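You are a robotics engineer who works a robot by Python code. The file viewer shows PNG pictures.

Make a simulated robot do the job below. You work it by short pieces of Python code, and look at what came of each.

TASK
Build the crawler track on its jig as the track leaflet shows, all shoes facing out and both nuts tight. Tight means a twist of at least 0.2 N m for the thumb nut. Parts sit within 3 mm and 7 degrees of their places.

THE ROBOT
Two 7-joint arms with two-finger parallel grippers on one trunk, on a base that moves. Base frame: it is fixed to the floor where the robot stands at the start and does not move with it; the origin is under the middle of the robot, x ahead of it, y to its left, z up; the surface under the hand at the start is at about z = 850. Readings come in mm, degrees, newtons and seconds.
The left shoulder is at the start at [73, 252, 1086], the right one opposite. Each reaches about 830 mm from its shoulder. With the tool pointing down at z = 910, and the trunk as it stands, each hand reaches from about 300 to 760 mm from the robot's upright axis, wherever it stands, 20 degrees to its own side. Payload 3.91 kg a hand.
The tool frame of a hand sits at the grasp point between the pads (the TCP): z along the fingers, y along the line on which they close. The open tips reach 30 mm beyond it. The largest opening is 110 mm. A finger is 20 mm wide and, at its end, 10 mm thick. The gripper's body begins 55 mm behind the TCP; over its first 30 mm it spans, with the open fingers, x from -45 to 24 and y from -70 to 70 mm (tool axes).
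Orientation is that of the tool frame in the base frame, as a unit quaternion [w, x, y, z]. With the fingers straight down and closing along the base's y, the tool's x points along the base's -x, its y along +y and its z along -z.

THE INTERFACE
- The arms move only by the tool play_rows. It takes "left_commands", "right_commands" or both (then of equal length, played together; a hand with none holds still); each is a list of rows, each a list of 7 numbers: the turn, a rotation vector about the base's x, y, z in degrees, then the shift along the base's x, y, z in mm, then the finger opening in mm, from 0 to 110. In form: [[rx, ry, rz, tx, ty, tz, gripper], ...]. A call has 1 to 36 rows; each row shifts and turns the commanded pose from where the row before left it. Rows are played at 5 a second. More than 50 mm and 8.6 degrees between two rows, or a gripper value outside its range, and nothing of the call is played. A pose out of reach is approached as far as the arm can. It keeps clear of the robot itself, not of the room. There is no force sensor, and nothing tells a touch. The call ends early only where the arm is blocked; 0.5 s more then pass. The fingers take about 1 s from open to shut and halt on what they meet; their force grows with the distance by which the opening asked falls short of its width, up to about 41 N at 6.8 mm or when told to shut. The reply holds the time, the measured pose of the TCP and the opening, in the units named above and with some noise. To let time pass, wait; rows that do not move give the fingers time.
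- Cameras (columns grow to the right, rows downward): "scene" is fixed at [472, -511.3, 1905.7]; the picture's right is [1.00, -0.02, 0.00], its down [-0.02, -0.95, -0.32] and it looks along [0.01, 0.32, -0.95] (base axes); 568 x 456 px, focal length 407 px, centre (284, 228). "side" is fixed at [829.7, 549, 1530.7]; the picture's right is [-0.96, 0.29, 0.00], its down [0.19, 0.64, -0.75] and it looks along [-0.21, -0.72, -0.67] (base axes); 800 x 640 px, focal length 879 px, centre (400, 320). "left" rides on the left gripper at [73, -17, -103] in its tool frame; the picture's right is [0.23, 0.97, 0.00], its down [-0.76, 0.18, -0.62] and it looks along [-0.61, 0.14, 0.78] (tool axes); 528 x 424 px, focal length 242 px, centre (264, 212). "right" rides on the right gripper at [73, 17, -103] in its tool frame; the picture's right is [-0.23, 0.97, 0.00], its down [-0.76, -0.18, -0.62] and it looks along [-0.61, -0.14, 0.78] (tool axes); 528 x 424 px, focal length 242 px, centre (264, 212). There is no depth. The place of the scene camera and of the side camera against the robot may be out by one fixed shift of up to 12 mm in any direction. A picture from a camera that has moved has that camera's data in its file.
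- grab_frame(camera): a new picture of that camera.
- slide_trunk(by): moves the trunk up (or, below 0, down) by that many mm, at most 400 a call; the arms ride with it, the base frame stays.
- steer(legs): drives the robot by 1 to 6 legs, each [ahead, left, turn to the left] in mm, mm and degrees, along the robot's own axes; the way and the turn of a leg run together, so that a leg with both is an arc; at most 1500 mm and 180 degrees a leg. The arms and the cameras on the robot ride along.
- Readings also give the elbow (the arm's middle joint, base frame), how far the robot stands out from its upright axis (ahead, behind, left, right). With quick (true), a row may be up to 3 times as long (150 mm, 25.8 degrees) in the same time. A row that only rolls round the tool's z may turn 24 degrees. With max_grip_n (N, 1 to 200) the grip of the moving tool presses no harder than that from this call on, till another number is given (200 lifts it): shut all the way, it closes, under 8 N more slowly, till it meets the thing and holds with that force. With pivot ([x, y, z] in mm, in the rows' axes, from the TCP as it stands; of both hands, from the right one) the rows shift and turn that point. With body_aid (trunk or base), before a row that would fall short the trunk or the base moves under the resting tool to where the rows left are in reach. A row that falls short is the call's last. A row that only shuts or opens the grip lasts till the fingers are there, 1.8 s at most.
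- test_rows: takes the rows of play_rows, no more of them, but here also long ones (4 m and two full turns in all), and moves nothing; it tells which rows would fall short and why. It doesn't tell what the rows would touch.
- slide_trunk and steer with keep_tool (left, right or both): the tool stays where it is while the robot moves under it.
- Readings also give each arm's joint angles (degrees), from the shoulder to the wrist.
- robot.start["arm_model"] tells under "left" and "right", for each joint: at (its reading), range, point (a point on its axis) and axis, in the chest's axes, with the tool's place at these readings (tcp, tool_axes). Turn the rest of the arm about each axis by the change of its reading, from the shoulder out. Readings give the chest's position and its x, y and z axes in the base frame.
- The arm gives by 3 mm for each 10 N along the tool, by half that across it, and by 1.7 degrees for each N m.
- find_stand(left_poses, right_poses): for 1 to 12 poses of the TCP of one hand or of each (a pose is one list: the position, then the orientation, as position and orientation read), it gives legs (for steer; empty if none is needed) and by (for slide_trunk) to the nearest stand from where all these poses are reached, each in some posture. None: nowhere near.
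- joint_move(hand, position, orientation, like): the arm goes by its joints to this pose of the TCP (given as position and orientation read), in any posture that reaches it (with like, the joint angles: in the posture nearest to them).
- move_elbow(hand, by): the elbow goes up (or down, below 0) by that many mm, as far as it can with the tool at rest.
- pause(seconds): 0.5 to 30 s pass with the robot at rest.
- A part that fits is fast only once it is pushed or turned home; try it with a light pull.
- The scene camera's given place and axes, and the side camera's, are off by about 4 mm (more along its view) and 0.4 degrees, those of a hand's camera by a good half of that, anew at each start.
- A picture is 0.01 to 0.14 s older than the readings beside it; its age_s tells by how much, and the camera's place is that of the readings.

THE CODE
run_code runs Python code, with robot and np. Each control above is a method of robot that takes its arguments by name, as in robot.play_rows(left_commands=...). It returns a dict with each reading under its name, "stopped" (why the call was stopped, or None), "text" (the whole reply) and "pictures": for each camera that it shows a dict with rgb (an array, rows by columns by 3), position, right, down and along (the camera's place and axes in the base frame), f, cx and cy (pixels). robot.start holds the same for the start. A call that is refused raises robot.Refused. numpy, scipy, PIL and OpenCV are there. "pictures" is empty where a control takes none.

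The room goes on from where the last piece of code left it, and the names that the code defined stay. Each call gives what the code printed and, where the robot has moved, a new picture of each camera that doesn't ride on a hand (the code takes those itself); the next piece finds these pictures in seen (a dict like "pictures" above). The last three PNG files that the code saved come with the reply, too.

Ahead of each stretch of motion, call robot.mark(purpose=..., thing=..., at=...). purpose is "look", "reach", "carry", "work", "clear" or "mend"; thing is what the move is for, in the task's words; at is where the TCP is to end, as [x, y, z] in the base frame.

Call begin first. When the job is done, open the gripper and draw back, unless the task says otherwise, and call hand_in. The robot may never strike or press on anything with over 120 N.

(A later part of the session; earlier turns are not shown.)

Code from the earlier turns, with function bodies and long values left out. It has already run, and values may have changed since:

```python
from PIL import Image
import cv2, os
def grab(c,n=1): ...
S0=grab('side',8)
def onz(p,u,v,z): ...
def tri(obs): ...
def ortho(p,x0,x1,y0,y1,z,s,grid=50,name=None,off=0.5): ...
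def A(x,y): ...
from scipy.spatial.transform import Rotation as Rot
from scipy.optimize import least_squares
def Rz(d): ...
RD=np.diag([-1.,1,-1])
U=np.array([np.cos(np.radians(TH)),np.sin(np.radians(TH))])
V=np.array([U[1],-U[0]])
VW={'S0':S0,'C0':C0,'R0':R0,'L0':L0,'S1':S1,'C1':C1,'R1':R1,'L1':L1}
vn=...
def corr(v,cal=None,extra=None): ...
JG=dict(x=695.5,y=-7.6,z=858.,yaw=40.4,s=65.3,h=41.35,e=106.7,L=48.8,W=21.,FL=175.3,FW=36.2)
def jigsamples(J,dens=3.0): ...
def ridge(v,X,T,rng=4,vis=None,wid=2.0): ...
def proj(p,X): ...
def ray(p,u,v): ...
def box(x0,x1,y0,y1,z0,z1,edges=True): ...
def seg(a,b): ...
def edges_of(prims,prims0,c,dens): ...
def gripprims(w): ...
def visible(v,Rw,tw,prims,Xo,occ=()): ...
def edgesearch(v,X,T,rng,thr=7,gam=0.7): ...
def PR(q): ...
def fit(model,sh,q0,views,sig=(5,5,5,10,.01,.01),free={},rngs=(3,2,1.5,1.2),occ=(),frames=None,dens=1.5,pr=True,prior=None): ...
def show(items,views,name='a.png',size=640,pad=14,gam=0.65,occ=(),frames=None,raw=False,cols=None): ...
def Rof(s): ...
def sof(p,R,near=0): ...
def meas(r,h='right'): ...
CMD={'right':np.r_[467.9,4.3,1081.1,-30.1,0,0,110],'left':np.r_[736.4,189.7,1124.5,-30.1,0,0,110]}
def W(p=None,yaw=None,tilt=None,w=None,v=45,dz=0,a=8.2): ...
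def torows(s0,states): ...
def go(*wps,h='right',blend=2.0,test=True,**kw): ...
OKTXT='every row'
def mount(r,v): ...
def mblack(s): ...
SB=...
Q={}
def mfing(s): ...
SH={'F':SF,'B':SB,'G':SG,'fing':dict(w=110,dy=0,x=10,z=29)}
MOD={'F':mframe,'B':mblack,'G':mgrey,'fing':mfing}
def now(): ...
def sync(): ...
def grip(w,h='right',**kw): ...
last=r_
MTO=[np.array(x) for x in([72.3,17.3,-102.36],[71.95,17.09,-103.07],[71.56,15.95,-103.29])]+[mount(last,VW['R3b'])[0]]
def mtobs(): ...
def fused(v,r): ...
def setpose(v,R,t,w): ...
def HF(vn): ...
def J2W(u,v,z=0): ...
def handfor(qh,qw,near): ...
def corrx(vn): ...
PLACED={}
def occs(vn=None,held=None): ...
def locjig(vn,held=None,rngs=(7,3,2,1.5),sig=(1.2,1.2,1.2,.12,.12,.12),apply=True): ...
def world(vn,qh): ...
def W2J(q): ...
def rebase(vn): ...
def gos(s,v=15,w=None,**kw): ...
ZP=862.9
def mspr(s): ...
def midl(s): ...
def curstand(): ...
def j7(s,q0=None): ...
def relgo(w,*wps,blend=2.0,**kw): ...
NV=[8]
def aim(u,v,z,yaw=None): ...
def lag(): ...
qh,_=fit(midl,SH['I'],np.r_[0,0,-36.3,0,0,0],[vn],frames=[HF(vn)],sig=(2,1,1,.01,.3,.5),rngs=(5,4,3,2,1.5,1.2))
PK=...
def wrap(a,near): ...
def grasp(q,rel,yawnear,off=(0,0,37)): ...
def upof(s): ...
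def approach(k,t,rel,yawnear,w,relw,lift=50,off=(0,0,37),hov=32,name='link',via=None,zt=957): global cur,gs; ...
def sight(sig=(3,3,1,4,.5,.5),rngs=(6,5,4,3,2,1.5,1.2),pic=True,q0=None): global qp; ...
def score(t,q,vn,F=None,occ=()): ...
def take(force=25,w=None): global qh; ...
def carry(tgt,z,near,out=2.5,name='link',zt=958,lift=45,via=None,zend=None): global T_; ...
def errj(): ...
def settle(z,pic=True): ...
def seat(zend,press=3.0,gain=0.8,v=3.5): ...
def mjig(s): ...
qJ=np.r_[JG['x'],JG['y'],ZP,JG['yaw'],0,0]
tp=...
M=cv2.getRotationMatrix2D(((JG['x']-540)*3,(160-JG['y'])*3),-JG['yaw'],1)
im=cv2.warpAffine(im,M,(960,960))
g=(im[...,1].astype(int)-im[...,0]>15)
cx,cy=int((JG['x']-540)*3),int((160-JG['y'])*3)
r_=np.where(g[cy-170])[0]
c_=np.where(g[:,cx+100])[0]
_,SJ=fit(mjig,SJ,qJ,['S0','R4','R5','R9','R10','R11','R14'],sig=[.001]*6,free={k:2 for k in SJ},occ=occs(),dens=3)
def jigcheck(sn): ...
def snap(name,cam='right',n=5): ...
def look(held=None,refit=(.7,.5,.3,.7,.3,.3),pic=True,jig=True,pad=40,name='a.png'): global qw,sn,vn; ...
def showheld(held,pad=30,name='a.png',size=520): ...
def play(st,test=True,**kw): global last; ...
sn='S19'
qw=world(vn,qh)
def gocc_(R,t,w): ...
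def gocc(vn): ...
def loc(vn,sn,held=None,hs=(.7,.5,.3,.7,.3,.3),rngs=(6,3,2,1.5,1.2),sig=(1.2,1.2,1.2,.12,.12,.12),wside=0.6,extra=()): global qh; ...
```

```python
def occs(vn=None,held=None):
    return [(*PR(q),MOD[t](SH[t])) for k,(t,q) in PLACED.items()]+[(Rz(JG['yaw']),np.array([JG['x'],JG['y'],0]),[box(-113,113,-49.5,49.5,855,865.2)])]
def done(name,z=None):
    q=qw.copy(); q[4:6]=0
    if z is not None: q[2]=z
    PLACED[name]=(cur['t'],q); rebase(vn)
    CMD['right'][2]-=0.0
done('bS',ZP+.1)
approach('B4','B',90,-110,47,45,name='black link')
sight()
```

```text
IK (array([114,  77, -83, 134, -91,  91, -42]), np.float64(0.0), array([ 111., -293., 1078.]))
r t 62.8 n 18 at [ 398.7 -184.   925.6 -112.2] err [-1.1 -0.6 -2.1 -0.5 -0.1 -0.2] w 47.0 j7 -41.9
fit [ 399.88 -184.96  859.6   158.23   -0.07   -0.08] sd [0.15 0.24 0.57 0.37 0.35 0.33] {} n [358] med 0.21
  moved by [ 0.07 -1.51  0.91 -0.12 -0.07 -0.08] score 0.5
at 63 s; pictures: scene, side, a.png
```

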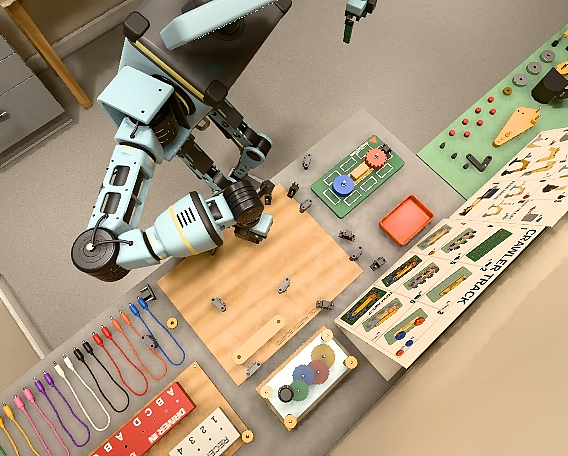

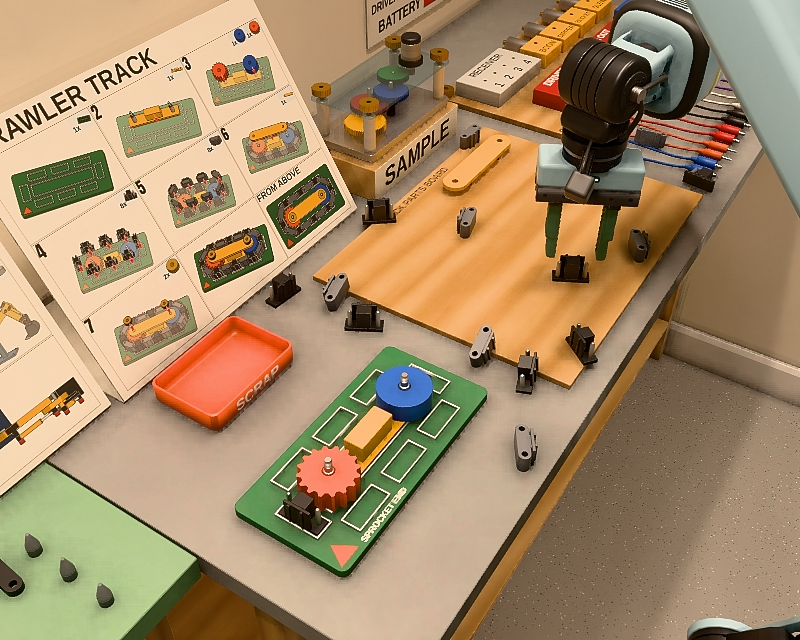

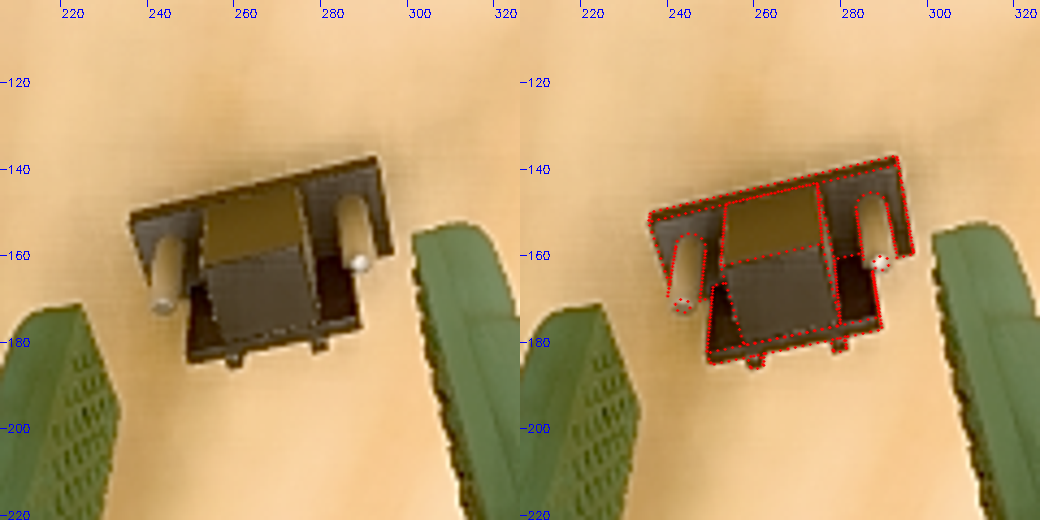

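```python
take()
assert 33<last['right_width']<38
carry(PK['I'],875,-140,name='black link'); print(errj().round(2))
settle(868)
```

```text
r t 64.1 n 5 at [ 398.1 -184.5  897.4 -111.8] err [-1.7  0.4  0.8  0.   0.1 -0. ] w 47.0 j7 -42.5
r t 65.0 n 1 at [ 398.1 -184.4  897.4 -111.6] err [-1.7  0.5  0.8  0.2  0.  -0.1] w 35.5 j7 -42.5
fit [ -0.09   0.18 -37.05 -90.18  -0.02  -0.17] sd [0.29 0.14 0.54 0.41 0.41 0.49] {} n [270] med 0.16
  score 0.49
IK (array([127,  31, -95, 102, -85,  87,   0]), np.float64(0.0), array([ 365., -243., 1115.]))
r t 68.2 n 14 at [ 619.2  -67.8  910.9 -139.1] err [-0.9  0.4 -1.1  0.3 -0.2 -0. ] w 35.5 j7 -0.6
R24 loc d [0.4 0.4 0.2] sd [0.09 0.1  0.13]  lines:69/0.06 stat:334/0.18 held:238/0.23 side:90/0.24 | st-cmd [-0.08  1.44 -0.94  0.36 -0.14 -0.09] | qh [  0.04   0.18 -37.15 -90.28  -0.07  -0.22]
[ -1.78   1.05 873.96   0.25  -0.13  -0.02]
r t 69.2 n 3 at [ 621.8  -65.7  906.2 -139.1] err [-0.2  0.8  1.1  0.2 -0.2  0.1] w 35.5 j7 -0.8
R25 loc d [ 1.3 -0.4 -0.2] sd [0.09 0.09 0.12]  lines:68/0.06 stat:325/0.25 held:202/0.20 side:71/0.31 | st-cmd [ 0.44  0.21  0.41  0.23 -0.08 -0.03] | qh [  0.06   0.16 -37.2  -90.34  -0.13  -0.23]
ERR [  0.43  -0.16 868.36   0.17  -0.04   0.02]
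at 69 s; pictures: scene, side, h.png, a.png
```

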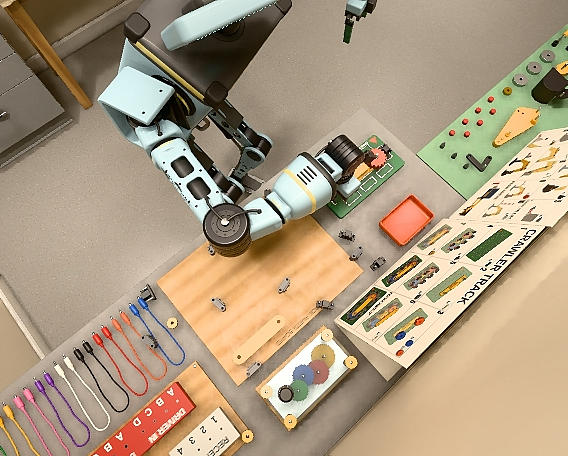

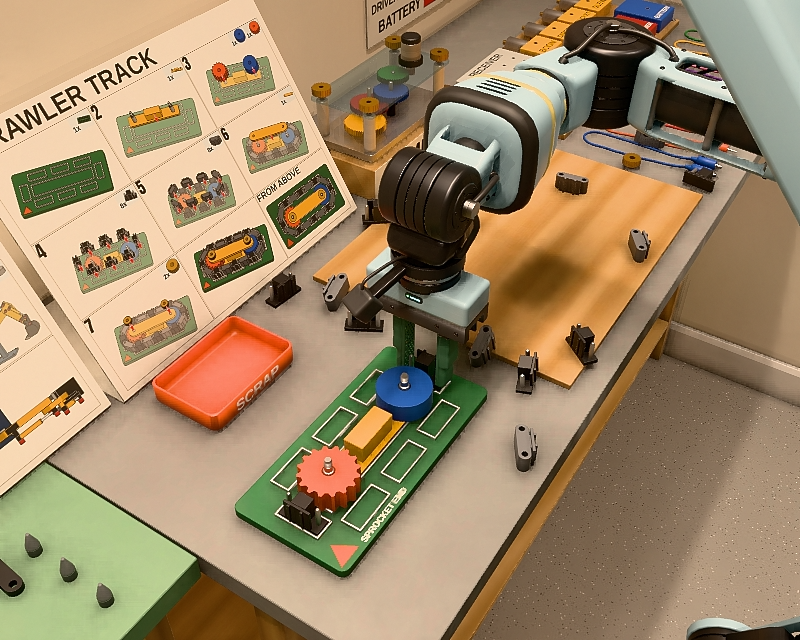

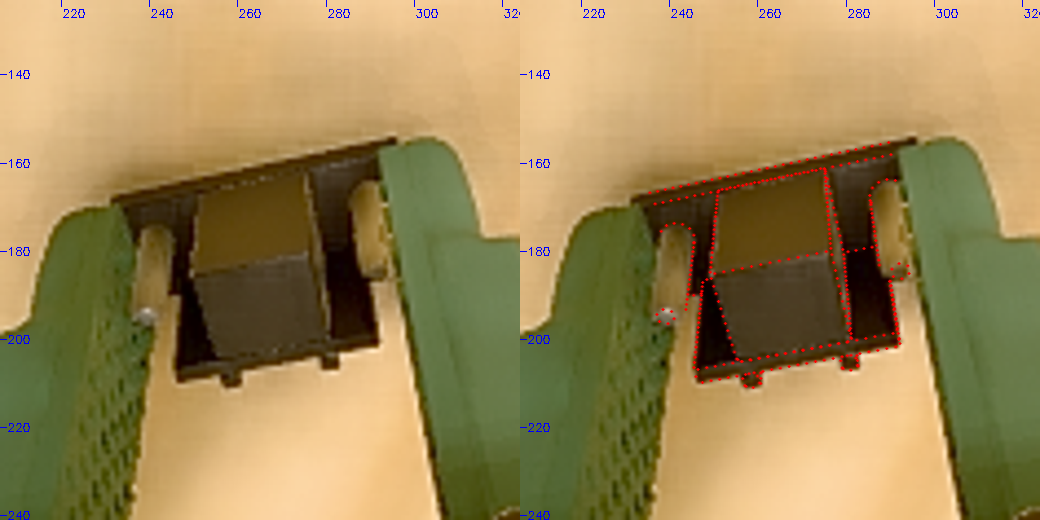

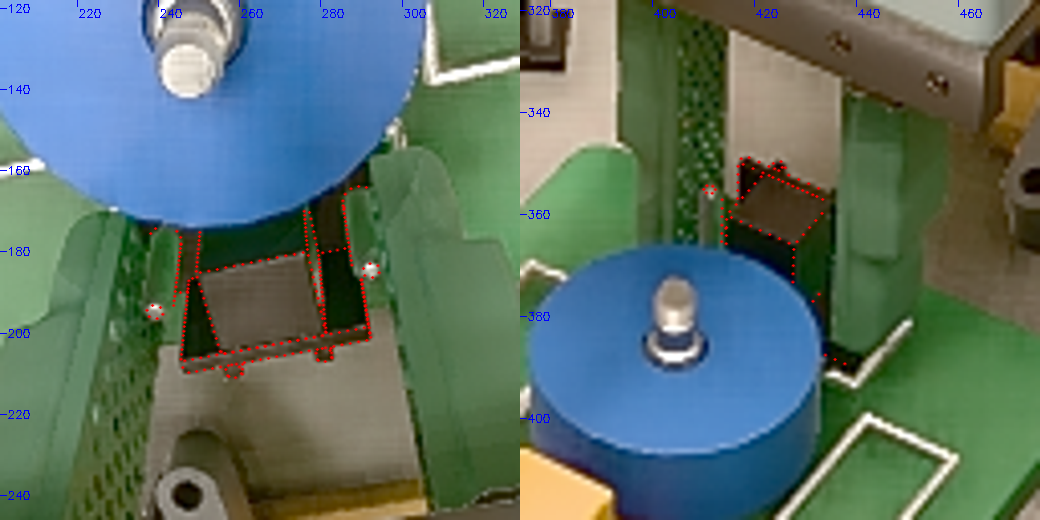

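```python
def seatB(name):
    robot.mark(purpose='work',thing='black link',at=[float(x) for x in CMD['right'][:3]-[0,0,qw[2]-ZP]])
    seat(ZP); e=errj()
    assert abs(e[2]-ZP)<0.9 and np.abs(e[:2]).max()<1.2 and np.abs(e[4:]).max()<1.5, e
    done(name,ZP+.1); os.replace('a.png','s.png')
seatB('bI')
approach('B5','B',90,-110,47,45,name='black link')
sight()
```

```text
r t 70.2 n 4 at [ 620.6  -66.8  900.7 -139.8] err [-1.5 -0.4  3.6 -0.5 -0.1 -0.1] w 35.5 j7 -0.3
R26 loc d [ 1.2  0.4 -0. ] sd [0.08 0.08 0.11]  lines:68/0.07 stat:331/0.24 held:188/0.19 side:62/0.16 | st-cmd [ 0.29  0.06  3.71 -0.38 -0.03 -0.11] | qh [  0.18   0.1  -37.36 -90.3   -0.2   -0.2 ]
ERR [  0.25  -0.19 863.44  -0.31   0.01  -0.06]
IK (array([123,  33, -95,  82, -88,  86, -51]), np.float64(0.0), array([ 358., -249., 1095.]))
r t 73.3 n 12 at [ 657.1 -178.6  914.4 -110.2] err [-0.8  0.  -5.3  0.  -0.3  0.4] w 46.8 j7 -51.5
fit [ 658.17 -178.28  851.34  159.92   -0.05   -0.07] sd [0.15 0.23 0.54 0.37 0.34 0.35] {} n [339] med 0.2
  moved by [ 0.32  0.35  0.68  0.13 -0.05 -0.07] score 0.5
at 73 s; pictures: scene, side, s.png, a.png
```

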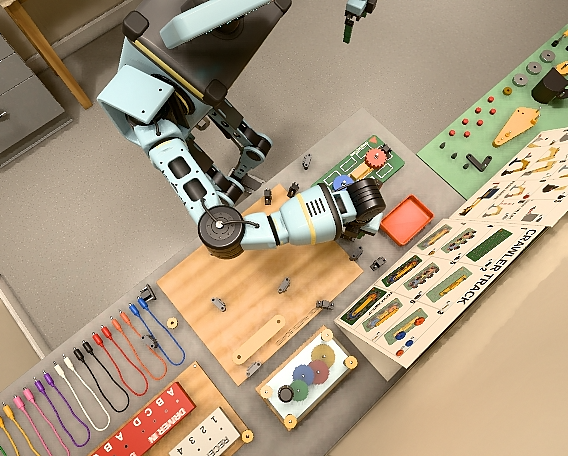

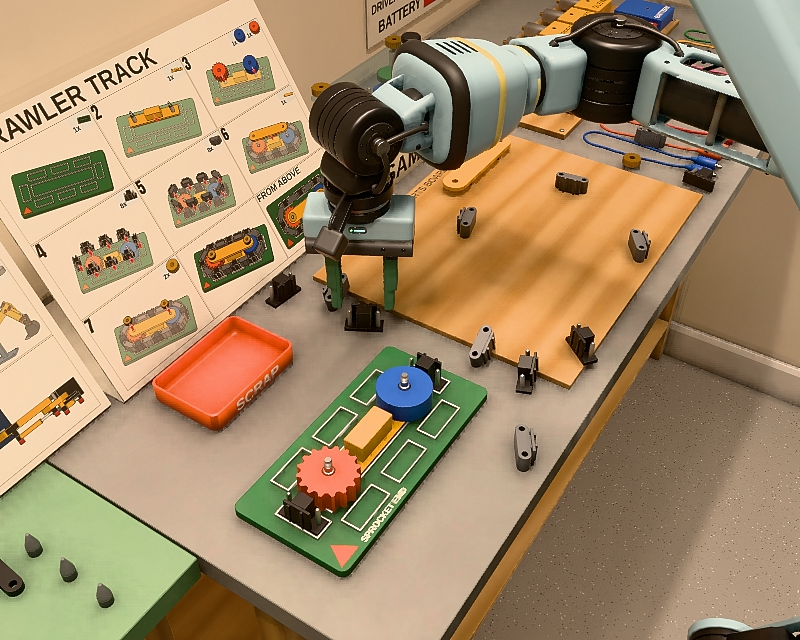

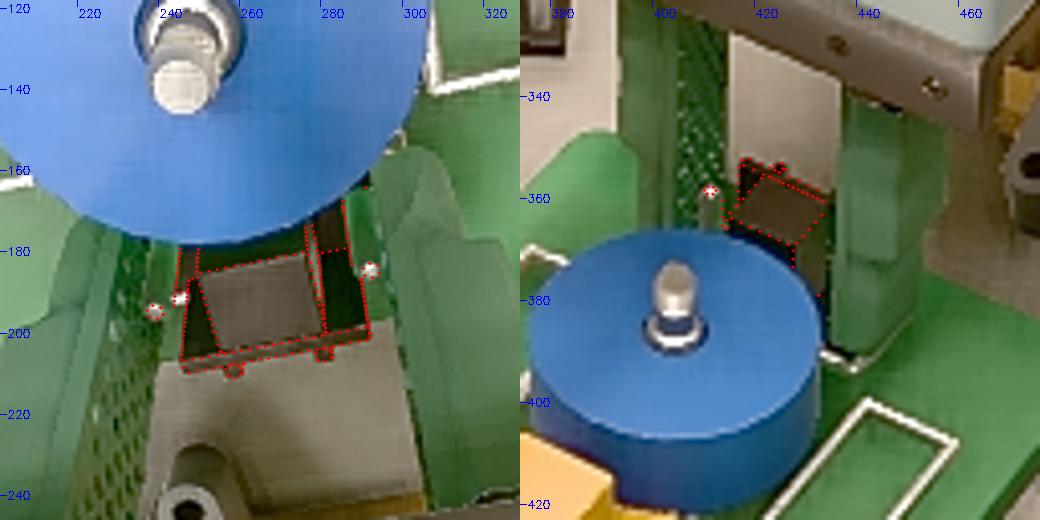

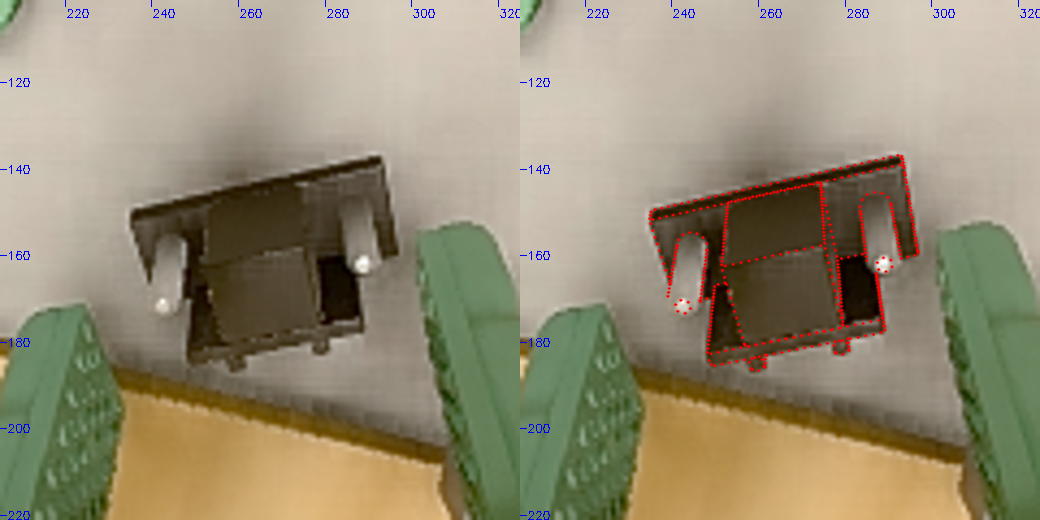

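```python
def done(name,z=None):
    q=qw.copy(); q[4:6]=0
    if z is not None: q[2]=z
    PLACED[name]=(cur['t'],q)
take()
assert 33<last['right_width']<38
carry(PK['F1'],875,-50,name='black link'); print(errj().round(2))
settle(868)
```

```text
r t 74.6 n 5 at [ 658.  -178.9  890.2 -110. ] err [-0.1 -0.7  1.9  0.1  0.3 -0.1] w 46.8 j7 -51.4
r t 75.6 n 1 at [ 658.1 -178.9  890.1 -110. ] err [-0.  -0.7  1.8  0.1  0.3 -0.1] w 35.7 j7 -51.4
fit [  0.22   0.22 -37.25 -89.89   0.08  -0.27] sd [0.3  0.16 0.57 0.42 0.43 0.47] {} n [267] med 0.19
  score 0.47
IK (array([126,  23, -96,  86, -84,  87, -98]), np.float64(0.0), array([ 404., -213., 1115.]))
r t 79.3 n 16 at [676.6 -73.5 914.2 -49.8] err [-1.6 -0.5  2.  -0.1 -0.   0.1] w 35.7 j7 -97.9
R29 loc d [ 0.  -0.8  0.2] sd [0.1  0.1  0.15]  lines:126/0.06 stat:720/0.32 held:270/0.20 side:73/0.47 | st-cmd [-0.59 -0.85  1.9  -0.11  0.11  0.09] | qh [  0.15   0.25 -37.32 -89.78   0.1   -0.32]
[ -0.97  -2.6  876.83   0.01   0.09   0.04]
r t 80.3 n 4 at [676.4 -71.2 906.2 -49.8] err [-0.2 -0.   0.9  0.1 -0.   0. ] w 35.7 j7 -97.3
R30 loc d [-0.4  0.6 -0.3] sd [0.08 0.08 0.15]  lines:129/0.05 stat:702/0.38 held:203/0.18 side:55/0.51 | st-cmd [-0.04  0.19  0.35 -0.03  0.1   0.01] | qh [  0.21   0.25 -37.35 -89.82   0.14  -0.34]
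ERR [  0.14   0.17 868.31  -0.07   0.1   -0.04]
at 80 s; pictures: scene, side, h.png, a.png
```

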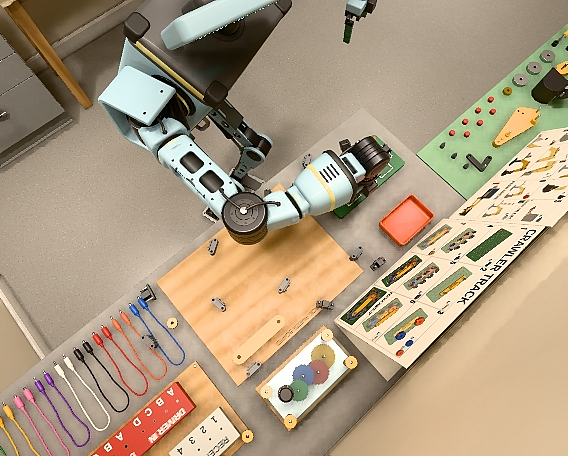

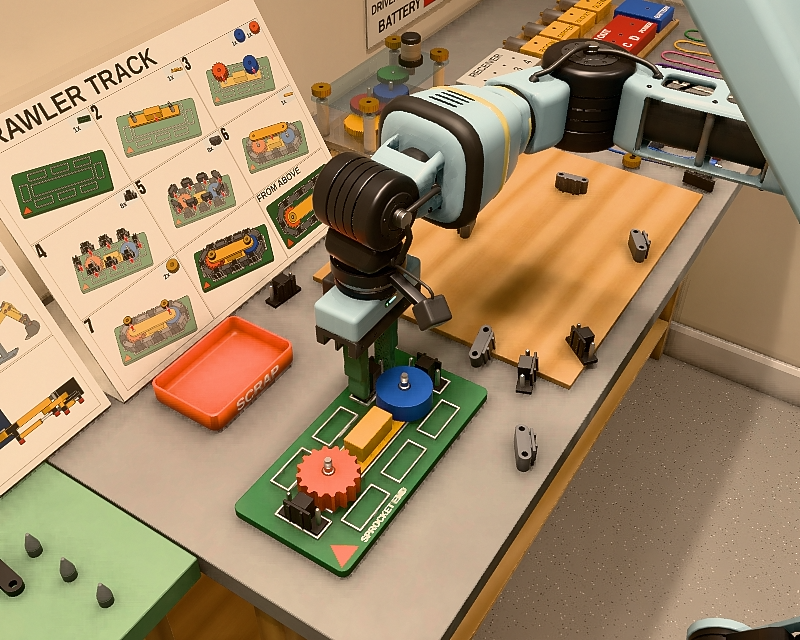

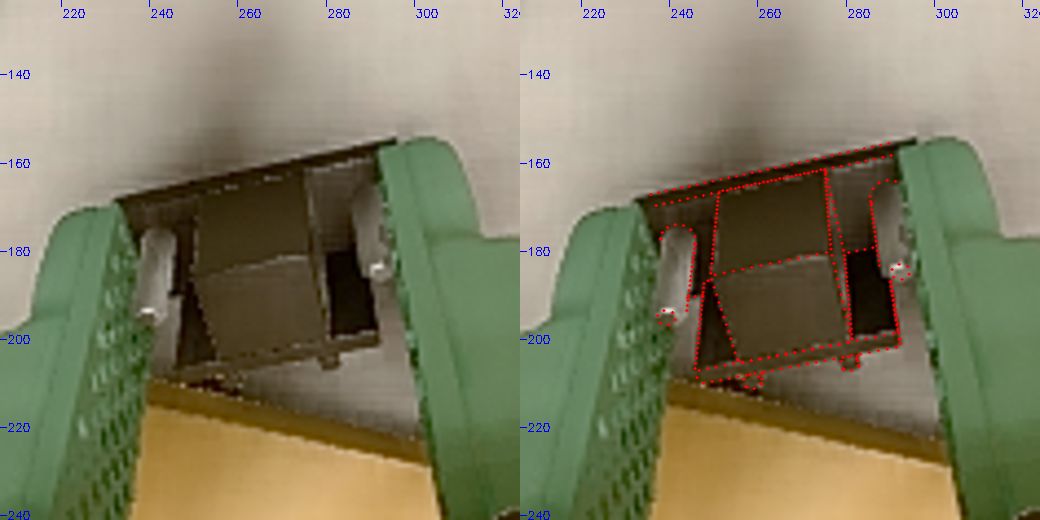

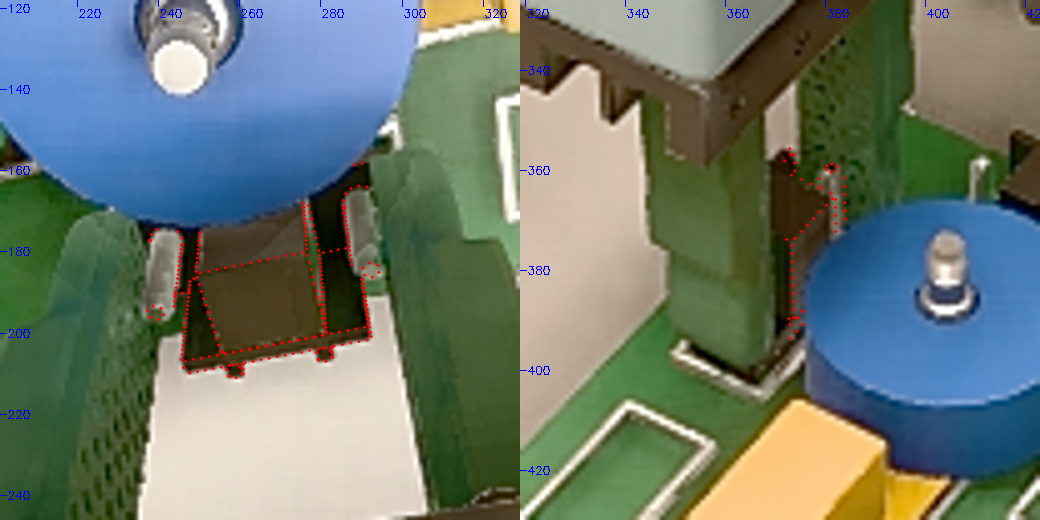

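```python
seatB('bF1')
Q['B7'],_=fit(mblack,SB,np.r_[587.5,-364,858.5,170.5,0,0],['S7'],sig=(2,2,.1,4,.01,.01))
approach('B7','B',90,-100,47,45,name='black link')
sight(sig=(3,3,1,4,3,3))
```

```text
r t 81.2 n 4 at [677.4 -70.5 901.  -49.7] err [0.8 0.6 3.7 0.1 0.1 0. ] w 35.7 j7 -97.6
R31 loc d [-1.3  0.2  0.2] sd [0.08 0.08 0.14]  lines:127/0.06 stat:683/0.36 held:188/0.19 side:49/0.41 | st-cmd [ 0.11  0.39  4.02  0.04  0.14 -0.01] | qh [  0.34   0.25 -37.51 -89.9    0.15  -0.37]
ERR [  0.48   0.22 863.76  -0.05   0.23  -0.07]
fit [ 587.5  -364.62  858.5   171.     -0.     -0.  ] sd [0.16 0.29 0.1  0.98 0.01 0.01] {} n [233] med 0.21
IK (array([122,  46, -92,  66, -89,  89, -91]), np.float64(0.0), array([ 290., -282., 1090.]))
r t 84.6 n 14 at [ 586.5 -362.3  926.8  -98.6] err [-1.   2.3 -0.7  0.4 -0.1  0.2] w 46.8 j7 -91.7
fit [ 587.61 -365.46  859.33  169.72   -0.01   -0.23] sd [0.14 0.27 0.61 0.41 0.48 0.5 ] {} n [346] med 0.22
  moved by [ 0.11 -0.84  0.82 -1.29 -0.01 -0.23] score 0.51
at 85 s; pictures: scene, side, s.png, a.png
```

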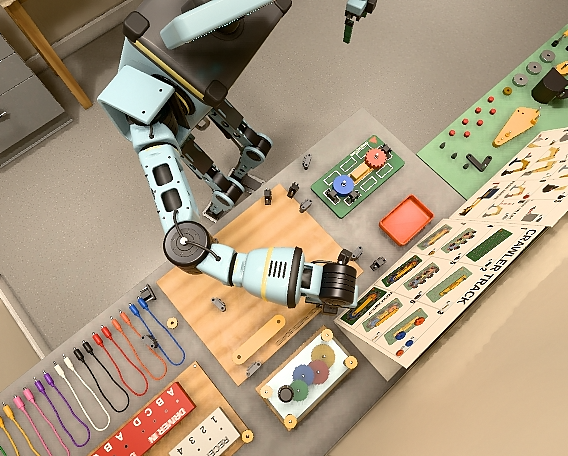

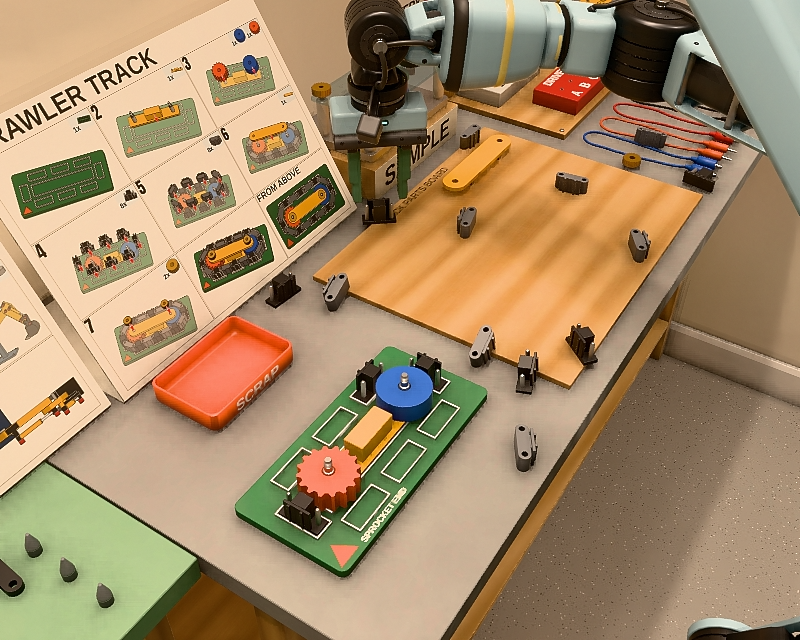

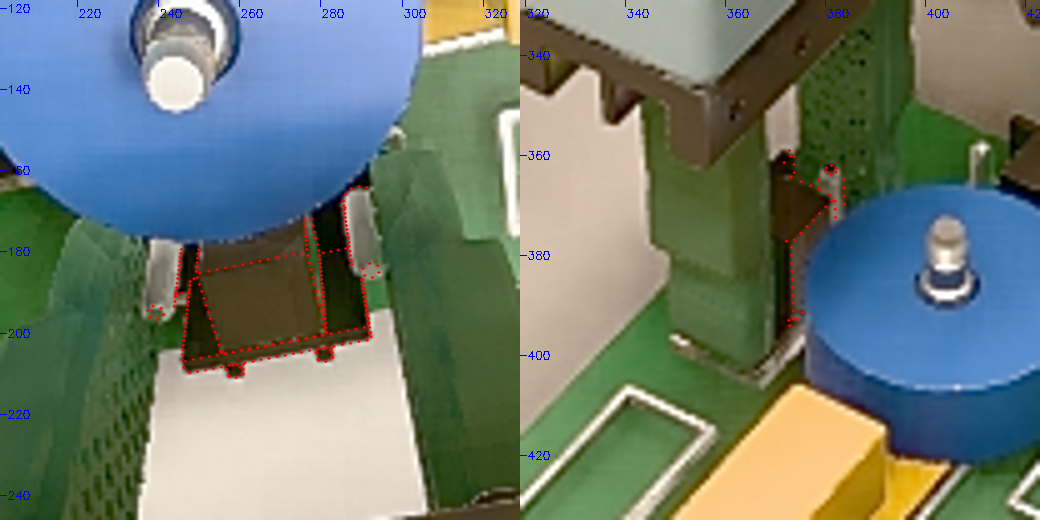

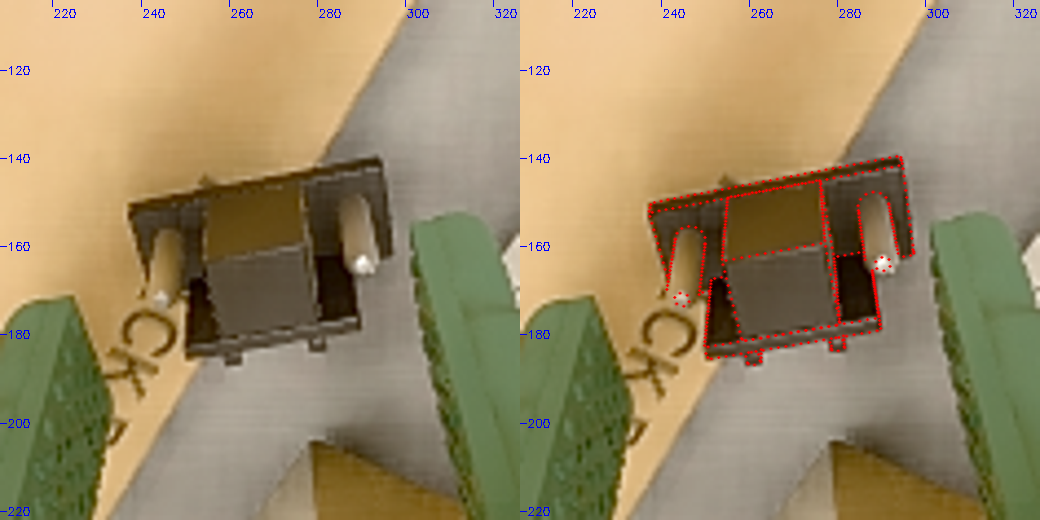

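```python
def plane(p,a,b): n=np.cross(ray(p,*a),ray(p,*b)); return n/np.linalg.norm(n)
n1=plane(corrx('R2'),(977/2.6,428/2.6),(1372/2.6,570/2.6)); n2=plane(corr(S0),(357,207),(254,0)); d=np.cross(n1,n2); d/=np.linalg.norm(d)*np.sign(d[2])
f0,e=tri([(corrx('R2'),977/2.6,428/2.6),(corr(S0),357,207)]); print(f0.round(1),e,f0[:2]@U,f0[:2]@V,'dir uvz',(d[:2]@U).round(2),(d[:2]@V).round(2),d[2].round(2))
LF=(f0,d)
def leafclear(s):
    R=Rof(s); C=np.array([[x,y,z] for x in(-45,25) for y in(-72,72) for z in(-55,-85)]+[[100,17,-85],[85,40,-85],[85,-8,-85]])@R.T+s[:3]
    n=np.r_[-V*LF[1][2],LF[1][:2]@V]; n/=np.linalg.norm(n); return ((C-LF[0])@n).min().round(1)
print(leafclear(grasp(qp,90,-100)),leafclear(grasp(Q['B6'],-90,-55)))
```

```text
[ 606.9 -406.2  857.2] [array([-0.1,  0.2]), array([-0.1,  0. ])] 198.91893990435804 702.6898262128447 dir uvz 0.05 0.45 0.89
6.4 15.3
at 85 s; pictures: none, as the robot has not moved
```

```python
def settle(z,pic=True):
    rebase(vn); s=aim(*T_[:2],z,T_[2]); dz=CMD['right'][2]-s[2]
    go(W(s[:3]+[0,0,0.35*dz],s[3],s[4:6],v=3.5),W(s[:3],v=3),blend=1); look(cur['t'],refit=(.3,.3,.1,.4,.2,.2),pic=pic,pad=30); print('ERR',errj().round(2))
def seat(zend,press=3.0,gain=0.8,v=3.5):
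    rebase(vn); s=aim(*T_[:2],qw[2],T_[2]); s=CMD['right'][:6]+gain*(s-CMD['right'][:6]); s[4:6]=CMD['right'][4:6]
    go(W(s[:3]-[0,0,.5],s[3],s[4:6],v=1.5),W(s[:3]-[0,0,qw[2]-zend+press],v=v),blend=1); look(cur['t'],refit=(.5,.4,.4,.5,.4,.4),pad=30); print('ERR',errj().round(2))
def seatB(name):
    robot.mark(purpose='work',thing='black link',at=[float(x) for x in CMD['right'][:3]-[0,0,qw[2]-ZP]])
    seat(ZP); e=errj()
    assert abs(e[2]-ZP)<1.3 and np.abs(e[:2]).max()<1.2 and np.abs(e[4:]).max()<1.5, e
    done(name,ZP+.1); os.replace('a.png','s.png')
qp[4:6]=0
take()
assert 33<last['right_width']<38
carry(PK['F2'],874,-50,out=0,name='black link'); print(errj().round(2))
settle(868)
```

```text
r t 85.8 n 5 at [ 587.6 -367.   896.6 -100.4] err [-0.  -1.5  0.3 -0.1 -0.1  0.1] w 46.8 j7 -90.6
r t 86.8 n 1 at [ 587.5 -367.1  896.7 -100.4] err [-0.1 -1.6  0.4 -0.1 -0.1  0.1] w 35.8 j7 -90.6
fit [ -1.05   0.16 -36.91 -90.04   0.02  -0.  ] sd [0.28 0.15 0.53 0.41 0.4  0.48] {} n [272] med 0.19
  score 0.5
IK (array([126,  12, -96,  74, -84,  87, -99]), np.float64(0.0), array([ 449., -165., 1114.]))
r t 90.5 n 16 at [726.5 -31.6 910.6 -50.2] err [ 0.5 -1.2 -0.3 -0.6  0.3 -0.2] w 35.8 j7 -99.1
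R34 loc d [-0.6 -0.2  0.1] sd [0.1  0.09 0.12]  lines:128/0.06 stat:1057/0.37 held:274/0.21 side:98/0.38 | st-cmd [ 0.33 -1.28  0.65 -0.51  0.33 -0.05] | qh [ -0.91   0.19 -36.93 -90.03   0.06  -0.02]
[ -0.37  -1.18 874.63  -0.5    0.34  -0.09]
r t 91.4 n 4 at [725.9 -31.9 905.  -49.6] err [-0.  -1.6  0.1 -0.  -0.1 -0.1] w 35.8 j7 -99.2
R35 loc d [-0.1  1.   0.2] sd [0.09 0.08 0.11]  lines:122/0.05 stat:1032/0.37 held:266/0.23 side:90/0.21 | st-cmd [-0.25 -0.57 -0.47  0.   -0.12 -0.05] | qh [ -0.91   0.19 -36.93 -90.05   0.07  -0.02]
ERR [ -0.59  -0.35 867.53  -0.01  -0.11  -0.06]
at 91 s; pictures: scene, side, h.png, a.png
```

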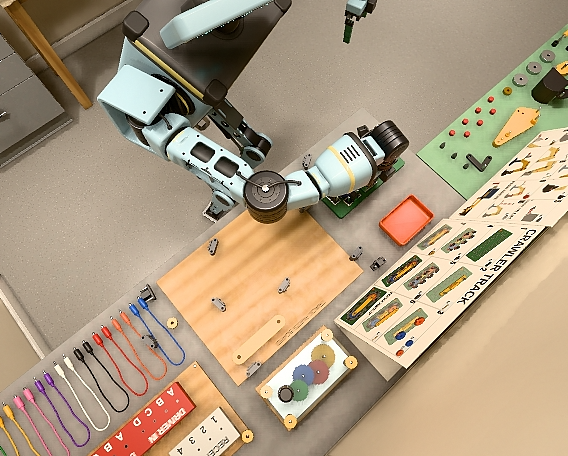

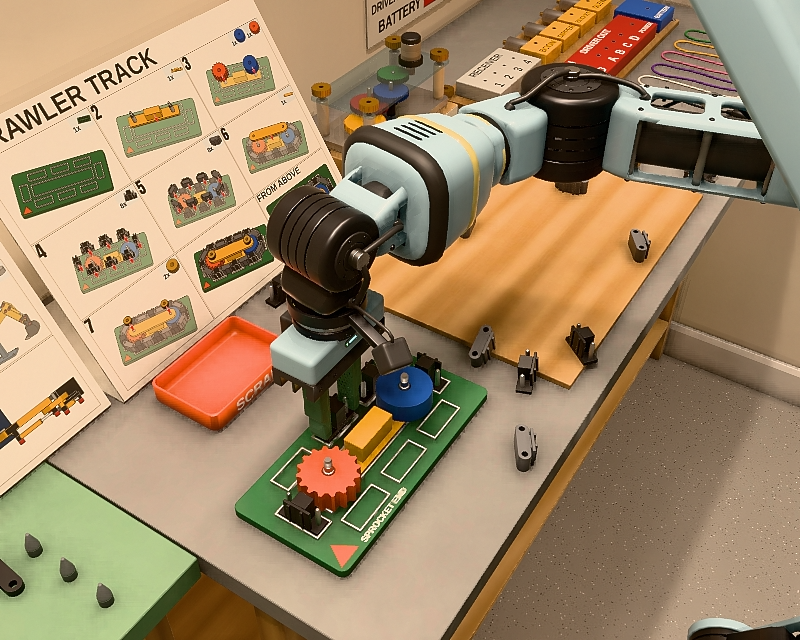

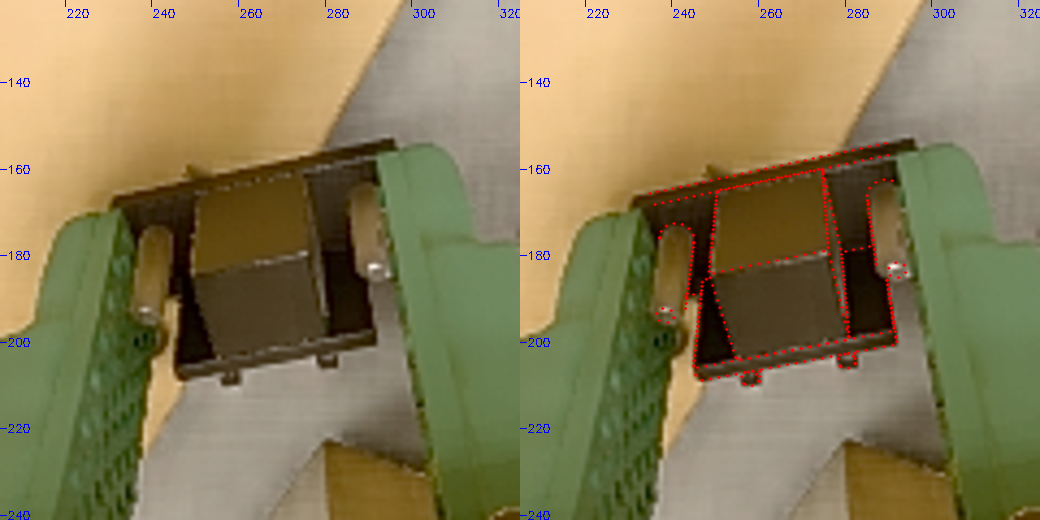

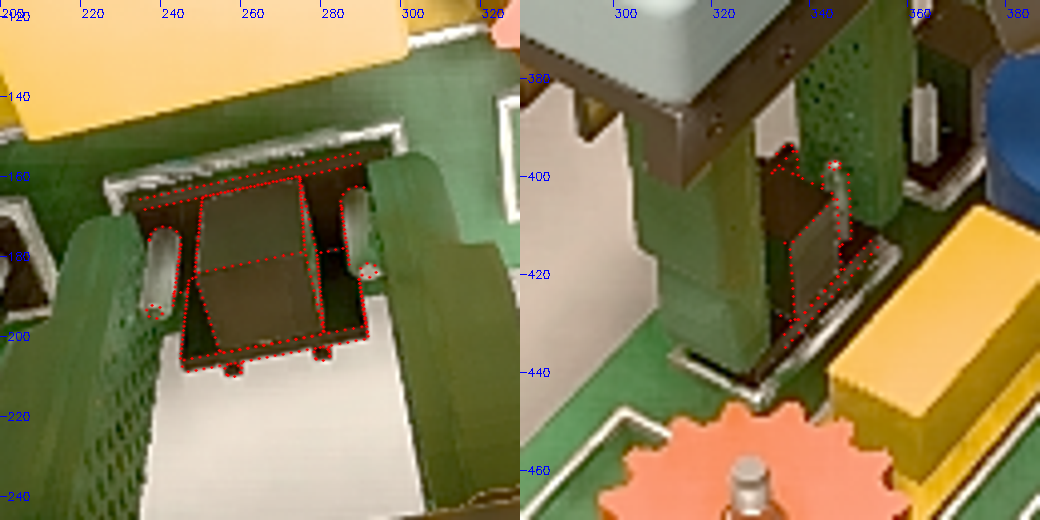

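```python
seatB('bF2')
approach('B1','B',90,0,47,45,name='black link')
sight()
```

```text
r t 92.4 n 4 at [725.7 -29.4 900.4 -49.6] err [-0.2  1.1  3.6 -0.1  0.1 -0.2] w 35.8 j7 -99.2
R36 loc d [ 0.6 -0.4 -0.2] sd [0.08 0.08 0.11]  lines:117/0.06 stat:1009/0.39 held:252/0.19 side:80/0.20 | st-cmd [ 0.32  0.44  3.69  0.01 -0.02 -0.08] | qh [ -0.84   0.21 -37.   -90.09   0.05  -0.06]
ERR [  0.45  -0.13 863.51  -0.03  -0.19  -0.15]
IK (array([ 122,   56,  -92,  140,  -90,   89, -128]), np.float64(0.0), array([ 235., -296., 1090.]))
r t 95.9 n 14 at [440.3 -64.  928.2   2.1] err [ 0.5  1.7  0.6  0.1 -0.   0. ] w 46.5 j7 -128.4
fit [440.09 -65.71 858.81 -88.23  -0.02   0.41] sd [0.26 0.12 0.57 0.38 0.33 0.34] {} n [359] med 0.25
  moved by [ 0.63 -0.03  0.19 -0.22 -0.03  0.1 ] score 0.54
at 96 s; pictures: scene, side, s.png, a.png
```

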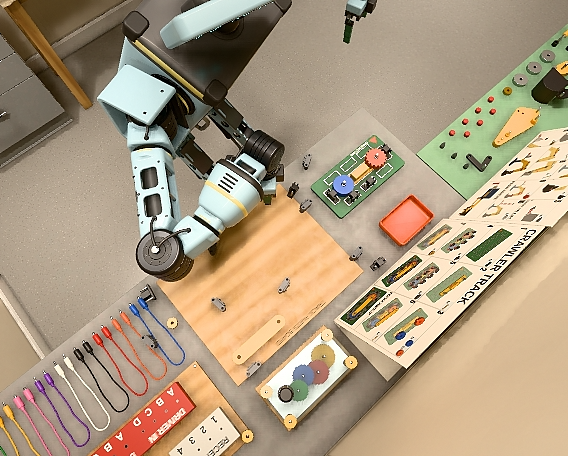

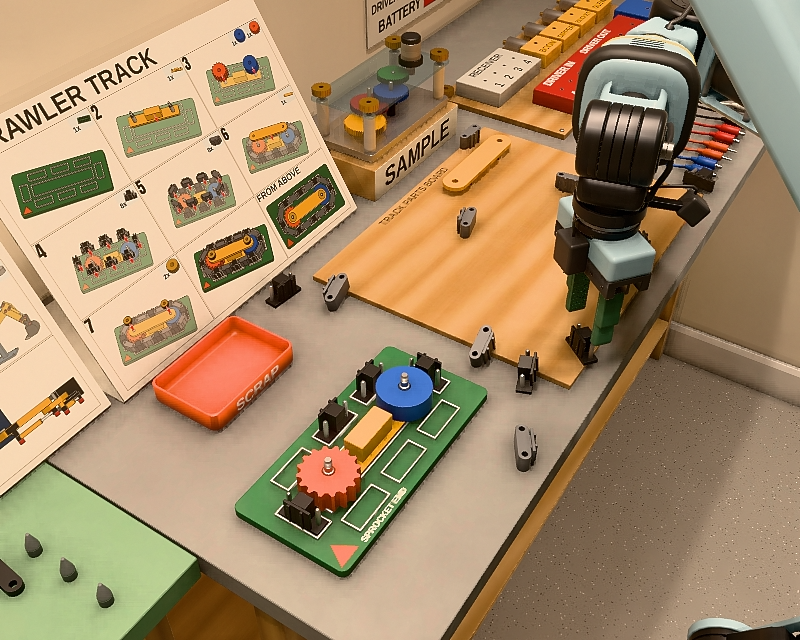

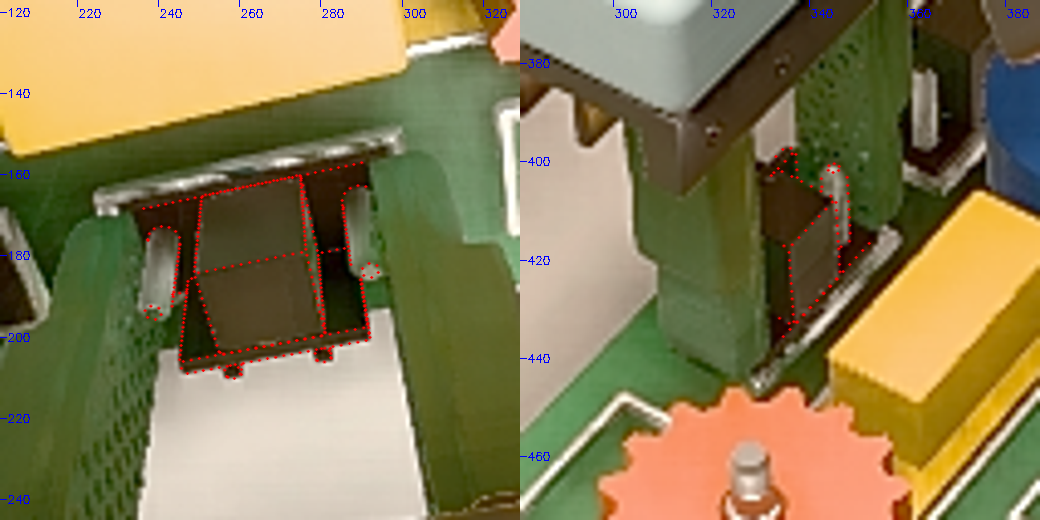

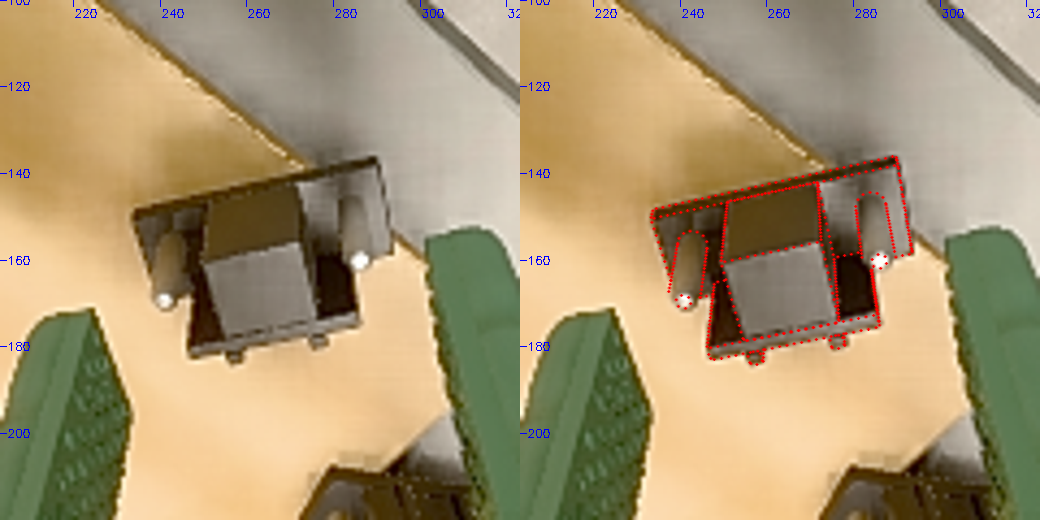

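```python
qp[4:6]=0
take()
assert 33<last['right_width']<38
carry(PK['F3'],875,-50,name='black link'); print(errj().round(2))
settle(868); os.remove('h.png')
```

```text
r t 97.2 n 5 at [439.1 -67.3 896.7   2.2] err [-1.  -1.6  0.9  0.4  0.   0. ] w 46.5 j7 -129.2
r t 98.2 n 1 at [439.1 -67.4 896.7   1.7] err [-1.  -1.7  0.9 -0.  -0.1 -0.1] w 36.0 j7 -128.8
fit [  0.29   0.16 -36.06 -89.75   0.03   0.02] sd [0.29 0.17 0.56 0.39 0.42 0.51] {} n [276] med 0.21
  score 0.51
IK (array([ 125,   -1,  -95,   55,  -84,   88, -104]), np.float64(0.0), array([ 487.,  -99., 1107.]))
r t 101.7 n 16 at [775.9  10.4 910.3 -49.8] err [ 0.4  0.3 -0.8  0.1 -0.1 -0.3] w 36.0 j7 -104.1
R39 loc d [-0.1 -0.2  1.2] sd [0.1  0.11 0.21]  lines:109/0.05 stat:1178/0.41 held:277/0.21 side:98/0.30 | st-cmd [-0.14  0.06  0.12  0.12 -0.13 -0.19] | qh [  0.32   0.19 -36.01 -89.75   0.11   0.07]
[  0.    -2.54 875.17   0.12  -0.05  -0.22]
r t 102.8 n 4 at [773.5  10.6 903.5 -49.8] err [-0.4 -1.5 -0.5  0.1  0.   0.3] w 36.0 j7 -104.3
R40 loc d [0.4 0.7 0.6] sd [0.08 0.1  0.21]  lines:105/0.05 stat:1118/0.40 held:224/0.22 side:74/0.24 | st-cmd [ 0.92 -0.72 -0.46  0.12 -0.01  0.32] | qh [  0.34   0.19 -36.   -89.68   0.12   0.06]
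ERR [  0.08  -1.04 867.54   0.19   0.     0.31]
at 103 s; pictures: scene, side, a.png
```

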